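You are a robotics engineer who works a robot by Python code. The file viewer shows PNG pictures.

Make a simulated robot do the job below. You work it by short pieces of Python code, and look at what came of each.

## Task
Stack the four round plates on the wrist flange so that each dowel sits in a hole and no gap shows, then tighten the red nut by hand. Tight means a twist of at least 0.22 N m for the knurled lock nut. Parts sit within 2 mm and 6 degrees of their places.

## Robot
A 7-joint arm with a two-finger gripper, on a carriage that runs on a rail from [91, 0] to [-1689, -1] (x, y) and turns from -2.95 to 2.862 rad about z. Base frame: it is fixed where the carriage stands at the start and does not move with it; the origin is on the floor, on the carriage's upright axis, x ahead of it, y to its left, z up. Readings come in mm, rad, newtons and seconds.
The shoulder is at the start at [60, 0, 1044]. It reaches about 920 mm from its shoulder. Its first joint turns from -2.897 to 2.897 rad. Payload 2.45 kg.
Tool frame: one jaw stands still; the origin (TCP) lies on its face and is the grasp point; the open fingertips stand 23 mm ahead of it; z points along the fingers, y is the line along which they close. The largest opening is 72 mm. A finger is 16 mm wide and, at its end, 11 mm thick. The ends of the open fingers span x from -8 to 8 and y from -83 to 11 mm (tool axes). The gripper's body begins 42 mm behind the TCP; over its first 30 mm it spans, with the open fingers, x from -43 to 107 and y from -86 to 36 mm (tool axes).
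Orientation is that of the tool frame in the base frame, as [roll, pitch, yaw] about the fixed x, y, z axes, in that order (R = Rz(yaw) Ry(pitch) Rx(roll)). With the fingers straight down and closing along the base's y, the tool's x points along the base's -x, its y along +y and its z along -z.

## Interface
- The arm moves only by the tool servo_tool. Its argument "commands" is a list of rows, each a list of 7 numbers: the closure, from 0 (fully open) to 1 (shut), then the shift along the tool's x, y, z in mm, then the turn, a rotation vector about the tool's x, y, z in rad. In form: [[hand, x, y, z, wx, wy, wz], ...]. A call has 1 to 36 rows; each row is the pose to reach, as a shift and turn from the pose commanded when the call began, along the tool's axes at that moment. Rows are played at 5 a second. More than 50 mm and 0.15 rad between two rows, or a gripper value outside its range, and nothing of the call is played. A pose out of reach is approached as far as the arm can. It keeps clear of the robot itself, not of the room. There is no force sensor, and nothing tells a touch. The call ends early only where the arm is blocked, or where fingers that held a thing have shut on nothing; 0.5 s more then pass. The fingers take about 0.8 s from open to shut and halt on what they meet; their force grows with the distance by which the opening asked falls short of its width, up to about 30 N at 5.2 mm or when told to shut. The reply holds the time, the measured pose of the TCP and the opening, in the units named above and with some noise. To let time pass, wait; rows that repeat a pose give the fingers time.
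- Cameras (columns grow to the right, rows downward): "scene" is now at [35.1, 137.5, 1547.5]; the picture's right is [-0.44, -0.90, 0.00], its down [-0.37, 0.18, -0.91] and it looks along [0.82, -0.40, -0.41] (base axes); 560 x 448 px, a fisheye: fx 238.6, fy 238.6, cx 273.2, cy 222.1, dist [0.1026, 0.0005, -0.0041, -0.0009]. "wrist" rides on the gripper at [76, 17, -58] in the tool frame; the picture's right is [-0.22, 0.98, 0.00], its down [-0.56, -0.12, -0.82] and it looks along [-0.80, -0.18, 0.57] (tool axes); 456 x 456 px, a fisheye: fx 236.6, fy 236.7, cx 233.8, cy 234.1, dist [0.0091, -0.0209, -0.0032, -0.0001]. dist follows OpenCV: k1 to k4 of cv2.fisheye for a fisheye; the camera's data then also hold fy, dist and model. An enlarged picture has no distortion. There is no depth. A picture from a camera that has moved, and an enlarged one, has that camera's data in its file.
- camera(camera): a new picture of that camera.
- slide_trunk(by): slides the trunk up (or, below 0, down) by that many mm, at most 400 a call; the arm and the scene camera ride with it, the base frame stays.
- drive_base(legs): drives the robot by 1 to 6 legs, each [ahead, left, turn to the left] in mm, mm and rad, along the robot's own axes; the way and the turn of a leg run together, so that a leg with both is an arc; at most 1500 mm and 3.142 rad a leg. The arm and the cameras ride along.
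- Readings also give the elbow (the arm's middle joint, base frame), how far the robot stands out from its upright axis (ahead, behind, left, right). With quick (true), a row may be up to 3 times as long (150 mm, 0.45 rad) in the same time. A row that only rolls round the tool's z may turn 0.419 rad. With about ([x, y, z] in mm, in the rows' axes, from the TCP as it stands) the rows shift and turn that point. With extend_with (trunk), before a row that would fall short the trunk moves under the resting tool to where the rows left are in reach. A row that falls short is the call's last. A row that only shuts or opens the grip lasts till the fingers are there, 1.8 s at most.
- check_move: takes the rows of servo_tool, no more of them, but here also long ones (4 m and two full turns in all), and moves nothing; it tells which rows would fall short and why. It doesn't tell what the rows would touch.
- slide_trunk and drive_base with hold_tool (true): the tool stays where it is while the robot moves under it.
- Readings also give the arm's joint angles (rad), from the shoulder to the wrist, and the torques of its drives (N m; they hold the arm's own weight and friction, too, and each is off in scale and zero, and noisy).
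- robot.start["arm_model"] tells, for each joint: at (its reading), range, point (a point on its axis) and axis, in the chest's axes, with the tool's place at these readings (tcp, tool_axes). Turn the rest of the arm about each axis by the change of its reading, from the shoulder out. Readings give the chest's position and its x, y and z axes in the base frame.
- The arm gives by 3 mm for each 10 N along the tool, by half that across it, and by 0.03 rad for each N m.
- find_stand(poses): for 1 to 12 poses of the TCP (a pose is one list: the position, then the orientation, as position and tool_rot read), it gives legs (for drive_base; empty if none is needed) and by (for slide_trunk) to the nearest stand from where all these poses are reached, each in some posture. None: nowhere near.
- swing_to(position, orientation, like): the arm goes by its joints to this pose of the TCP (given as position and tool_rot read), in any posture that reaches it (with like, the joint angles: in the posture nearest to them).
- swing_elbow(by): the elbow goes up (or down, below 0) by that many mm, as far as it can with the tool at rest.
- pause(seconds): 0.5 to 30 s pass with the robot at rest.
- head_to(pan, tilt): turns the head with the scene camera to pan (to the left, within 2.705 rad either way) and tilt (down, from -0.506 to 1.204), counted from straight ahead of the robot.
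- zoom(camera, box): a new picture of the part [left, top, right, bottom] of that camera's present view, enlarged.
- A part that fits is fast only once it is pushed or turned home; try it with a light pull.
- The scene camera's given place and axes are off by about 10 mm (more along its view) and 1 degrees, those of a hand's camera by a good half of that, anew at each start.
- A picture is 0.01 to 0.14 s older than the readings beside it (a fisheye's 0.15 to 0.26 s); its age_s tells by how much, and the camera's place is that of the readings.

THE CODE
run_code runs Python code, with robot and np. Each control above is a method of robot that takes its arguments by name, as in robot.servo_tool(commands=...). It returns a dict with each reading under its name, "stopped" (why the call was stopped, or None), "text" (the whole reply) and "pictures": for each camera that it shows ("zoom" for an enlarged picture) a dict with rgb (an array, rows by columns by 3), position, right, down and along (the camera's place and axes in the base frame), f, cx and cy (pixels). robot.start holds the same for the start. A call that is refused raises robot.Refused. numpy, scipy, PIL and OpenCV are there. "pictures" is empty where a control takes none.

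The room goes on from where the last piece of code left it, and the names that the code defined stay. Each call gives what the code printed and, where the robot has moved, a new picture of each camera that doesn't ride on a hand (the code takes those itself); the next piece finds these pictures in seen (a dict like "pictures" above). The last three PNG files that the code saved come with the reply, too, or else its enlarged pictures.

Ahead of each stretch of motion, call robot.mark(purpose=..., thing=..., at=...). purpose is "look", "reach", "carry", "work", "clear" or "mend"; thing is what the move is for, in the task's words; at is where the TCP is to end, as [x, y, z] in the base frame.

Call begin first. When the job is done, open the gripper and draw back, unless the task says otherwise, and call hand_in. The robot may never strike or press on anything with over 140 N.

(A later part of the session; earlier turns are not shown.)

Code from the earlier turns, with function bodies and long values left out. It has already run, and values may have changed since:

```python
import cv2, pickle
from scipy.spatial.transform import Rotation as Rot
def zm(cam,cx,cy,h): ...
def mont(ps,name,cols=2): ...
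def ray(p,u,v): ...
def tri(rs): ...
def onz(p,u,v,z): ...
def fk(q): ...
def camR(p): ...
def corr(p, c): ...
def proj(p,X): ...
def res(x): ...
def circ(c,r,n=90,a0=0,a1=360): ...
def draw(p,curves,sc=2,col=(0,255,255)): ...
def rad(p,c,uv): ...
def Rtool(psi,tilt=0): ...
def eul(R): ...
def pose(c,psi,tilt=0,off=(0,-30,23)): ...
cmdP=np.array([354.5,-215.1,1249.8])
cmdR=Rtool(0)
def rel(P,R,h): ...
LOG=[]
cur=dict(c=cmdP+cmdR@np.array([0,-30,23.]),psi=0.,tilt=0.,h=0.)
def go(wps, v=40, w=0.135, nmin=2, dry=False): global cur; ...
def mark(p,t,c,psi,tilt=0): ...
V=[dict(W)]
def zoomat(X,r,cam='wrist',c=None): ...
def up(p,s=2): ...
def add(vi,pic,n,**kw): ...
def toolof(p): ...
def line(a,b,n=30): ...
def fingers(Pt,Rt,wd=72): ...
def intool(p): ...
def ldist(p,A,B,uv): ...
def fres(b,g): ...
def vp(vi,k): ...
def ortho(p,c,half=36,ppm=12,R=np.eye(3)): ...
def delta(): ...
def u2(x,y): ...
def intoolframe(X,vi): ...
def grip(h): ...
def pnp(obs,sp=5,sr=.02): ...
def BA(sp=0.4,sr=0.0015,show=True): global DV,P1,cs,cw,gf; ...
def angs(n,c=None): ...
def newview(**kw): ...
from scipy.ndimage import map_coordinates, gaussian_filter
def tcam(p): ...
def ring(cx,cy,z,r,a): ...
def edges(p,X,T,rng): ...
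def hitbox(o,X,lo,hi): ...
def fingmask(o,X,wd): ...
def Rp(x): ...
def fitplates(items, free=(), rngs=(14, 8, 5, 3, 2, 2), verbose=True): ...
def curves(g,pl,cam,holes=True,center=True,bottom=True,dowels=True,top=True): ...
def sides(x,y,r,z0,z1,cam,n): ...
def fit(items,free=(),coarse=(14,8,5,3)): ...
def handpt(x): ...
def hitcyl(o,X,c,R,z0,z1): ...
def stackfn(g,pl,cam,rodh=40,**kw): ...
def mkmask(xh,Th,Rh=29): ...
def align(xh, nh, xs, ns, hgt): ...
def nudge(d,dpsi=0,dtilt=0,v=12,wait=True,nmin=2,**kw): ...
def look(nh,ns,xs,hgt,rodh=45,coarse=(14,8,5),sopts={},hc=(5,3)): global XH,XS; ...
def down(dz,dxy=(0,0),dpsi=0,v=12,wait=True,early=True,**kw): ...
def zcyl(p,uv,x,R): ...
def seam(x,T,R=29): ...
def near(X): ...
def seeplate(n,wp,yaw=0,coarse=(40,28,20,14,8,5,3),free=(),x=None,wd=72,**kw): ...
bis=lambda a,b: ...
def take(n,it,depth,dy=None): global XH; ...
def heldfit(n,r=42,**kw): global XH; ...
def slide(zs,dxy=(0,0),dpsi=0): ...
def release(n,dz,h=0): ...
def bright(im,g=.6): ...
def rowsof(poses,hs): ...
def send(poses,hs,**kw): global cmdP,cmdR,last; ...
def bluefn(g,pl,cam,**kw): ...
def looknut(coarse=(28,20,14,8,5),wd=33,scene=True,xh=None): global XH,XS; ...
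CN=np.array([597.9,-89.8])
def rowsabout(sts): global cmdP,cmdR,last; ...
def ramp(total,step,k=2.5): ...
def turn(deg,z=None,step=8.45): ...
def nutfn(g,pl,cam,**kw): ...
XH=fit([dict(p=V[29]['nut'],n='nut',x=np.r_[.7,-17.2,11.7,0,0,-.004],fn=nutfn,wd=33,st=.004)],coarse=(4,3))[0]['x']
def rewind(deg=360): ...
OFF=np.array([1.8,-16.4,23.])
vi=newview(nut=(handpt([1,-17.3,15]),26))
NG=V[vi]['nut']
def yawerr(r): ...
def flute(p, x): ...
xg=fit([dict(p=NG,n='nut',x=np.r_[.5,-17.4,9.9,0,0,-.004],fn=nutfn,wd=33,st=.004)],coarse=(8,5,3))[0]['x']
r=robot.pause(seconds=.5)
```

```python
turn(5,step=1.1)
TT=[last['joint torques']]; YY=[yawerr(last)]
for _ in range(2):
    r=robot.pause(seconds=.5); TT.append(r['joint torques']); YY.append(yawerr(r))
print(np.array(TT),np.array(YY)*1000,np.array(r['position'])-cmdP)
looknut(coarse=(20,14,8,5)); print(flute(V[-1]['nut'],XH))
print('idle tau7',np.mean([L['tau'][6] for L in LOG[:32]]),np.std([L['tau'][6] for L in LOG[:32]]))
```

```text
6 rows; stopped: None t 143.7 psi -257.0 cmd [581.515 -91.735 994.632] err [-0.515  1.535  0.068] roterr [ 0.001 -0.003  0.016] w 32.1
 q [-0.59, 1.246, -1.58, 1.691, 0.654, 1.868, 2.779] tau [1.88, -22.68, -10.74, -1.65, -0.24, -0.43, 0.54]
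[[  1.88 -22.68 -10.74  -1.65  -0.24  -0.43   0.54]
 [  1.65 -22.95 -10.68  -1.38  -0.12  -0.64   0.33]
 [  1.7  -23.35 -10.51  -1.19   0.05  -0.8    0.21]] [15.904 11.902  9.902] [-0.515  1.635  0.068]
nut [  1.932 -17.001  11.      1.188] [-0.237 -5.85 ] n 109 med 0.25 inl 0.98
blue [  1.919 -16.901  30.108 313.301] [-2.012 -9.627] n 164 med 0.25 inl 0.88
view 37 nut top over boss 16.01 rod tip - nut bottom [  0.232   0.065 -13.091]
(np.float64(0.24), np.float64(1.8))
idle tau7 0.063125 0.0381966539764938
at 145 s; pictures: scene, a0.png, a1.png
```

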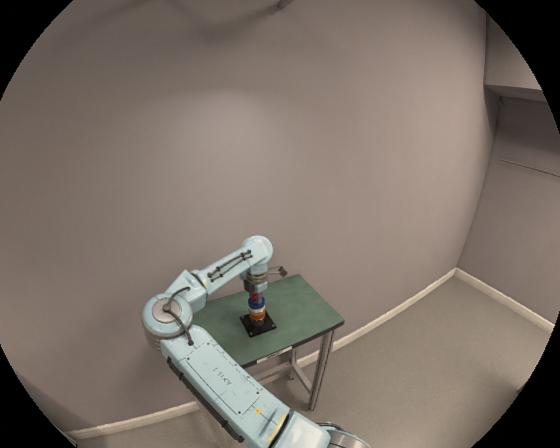

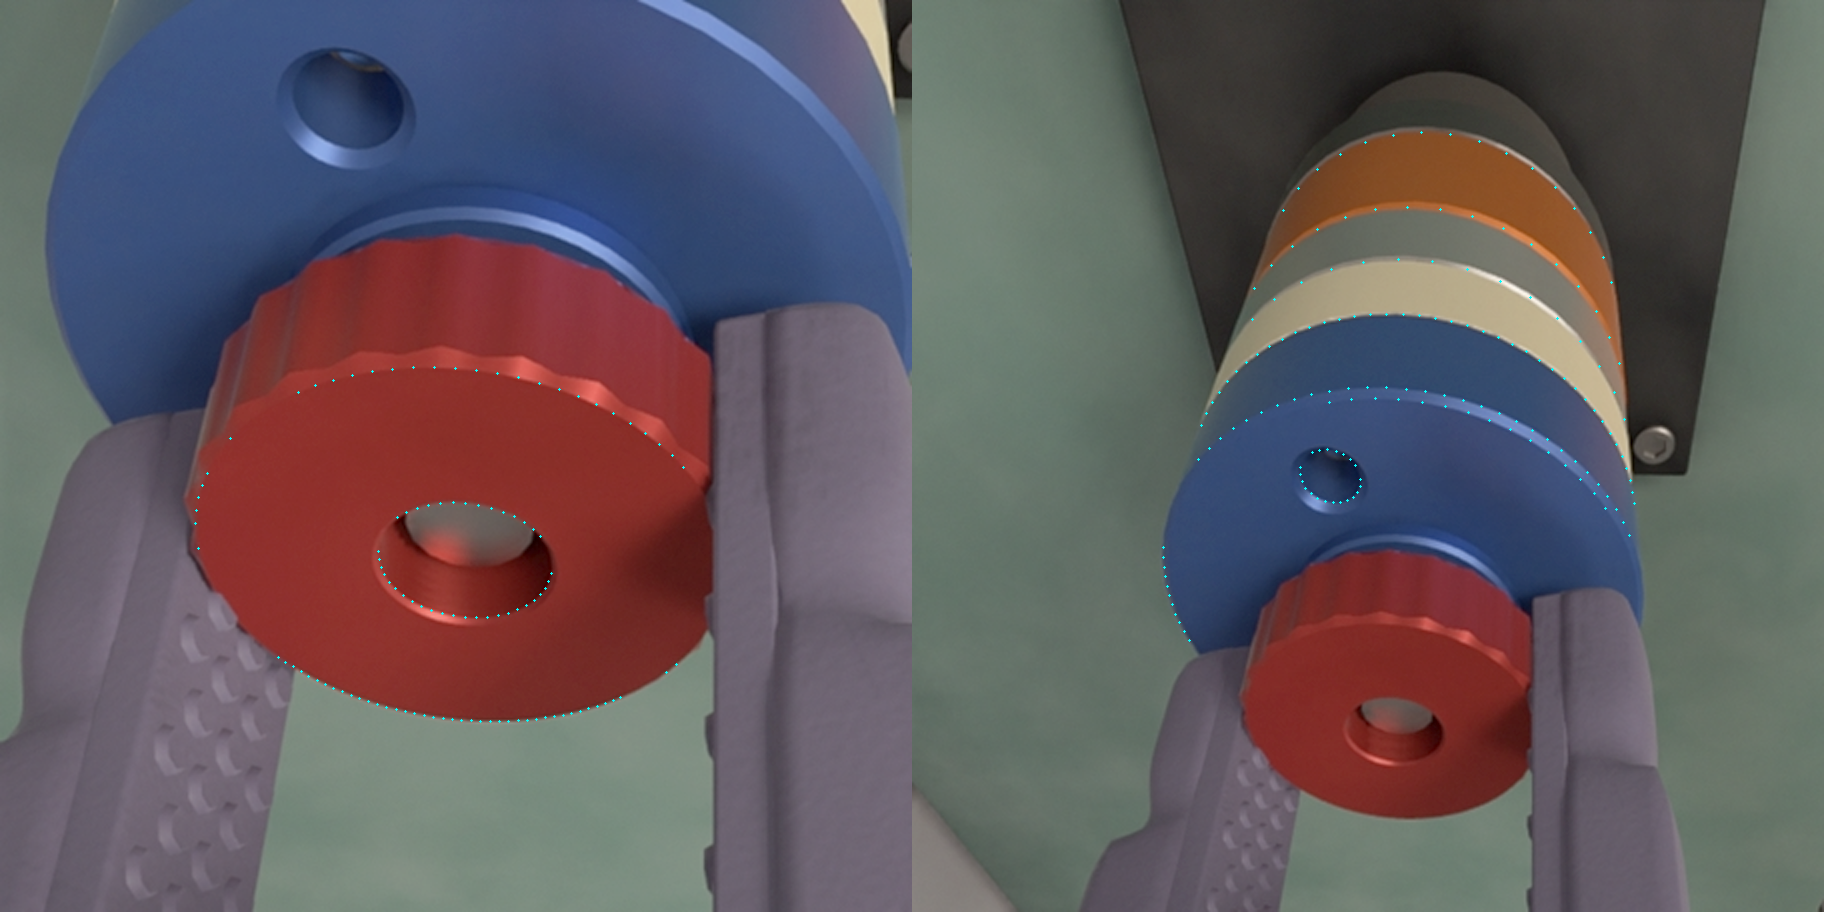

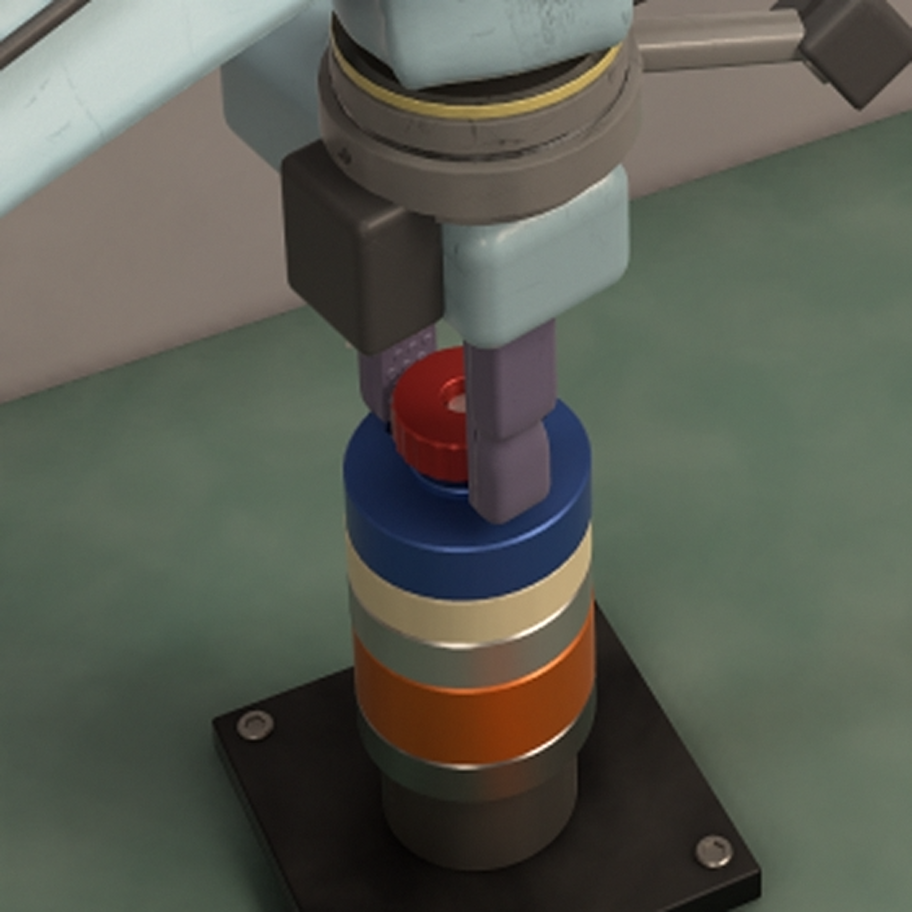

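```python
c0=cur['c'].copy(); ty=cmdR[:,1].copy(); p0=cur['psi']; end=c0+[-45,0,110]
mark('clear','red nut',end,p0)
pts=[c0,c0+ty*3+[0,0,2],c0+ty*5+[0,0,14],c0+[-12,0,42],c0+[-27,0,75],c0+[-40,0,100],end]
send([pose(c,p0,0,OFF) for c in pts],[.3,.1,0,0,0,0,0]); cur.update(c=end,h=0)
r=robot.pause(seconds=.5)
a=zoomat((598,-89,930),75); b=zoomat((599,-89,925),75,'scene')
mont([bright(up(a),.8),cv2.resize(b['rgb'],(912,912),interpolation=cv2.INTER_CUBIC)],'a0.png')
```

```text
7 rows; stopped: None t 147.5 cmd [ 536.515  -91.735 1104.632] err [-1.515 -0.265  0.868] roterr [ 0.    -0.002 -0.001] w 72.1
 q [-0.648, 1.059, -1.719, 1.703, 0.382, 2.002, 2.714] tau [-0.27, -20.65, -8.53, -3.56, 0.17, -0.12, 0.07]
at 148 s; pictures: scene, a0.png
```

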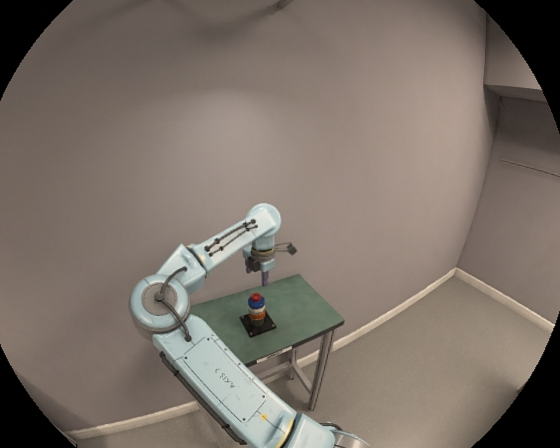

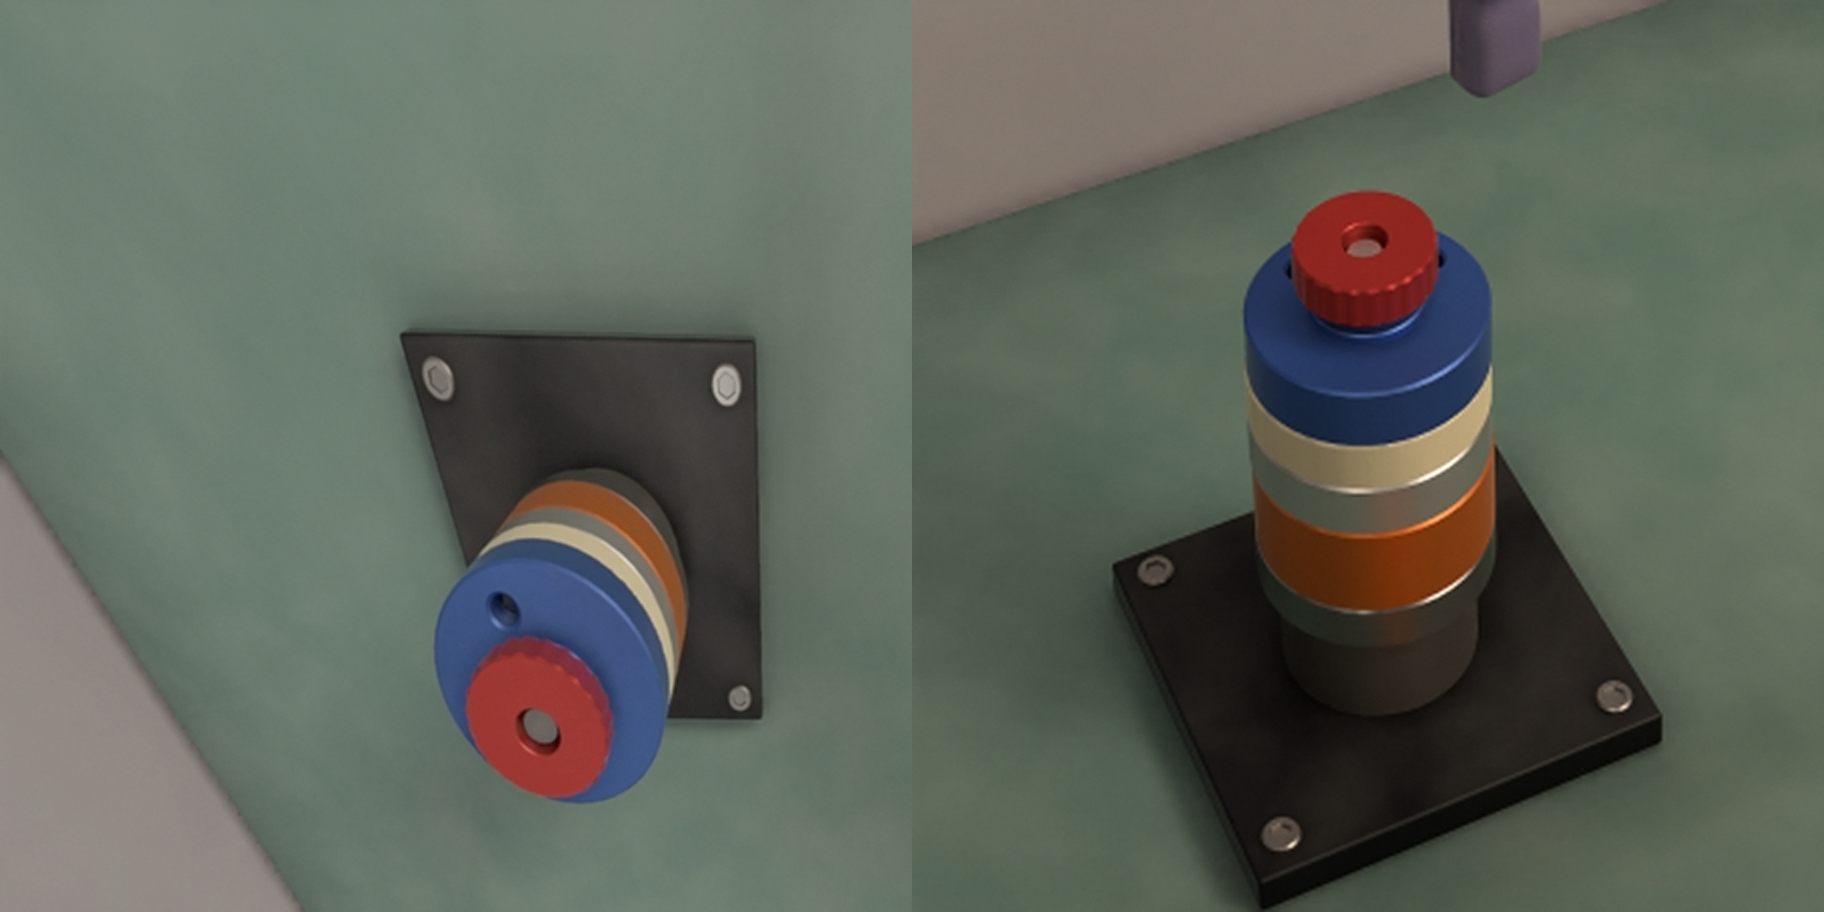

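Request:
hand_in()

```text
Handed in.
```

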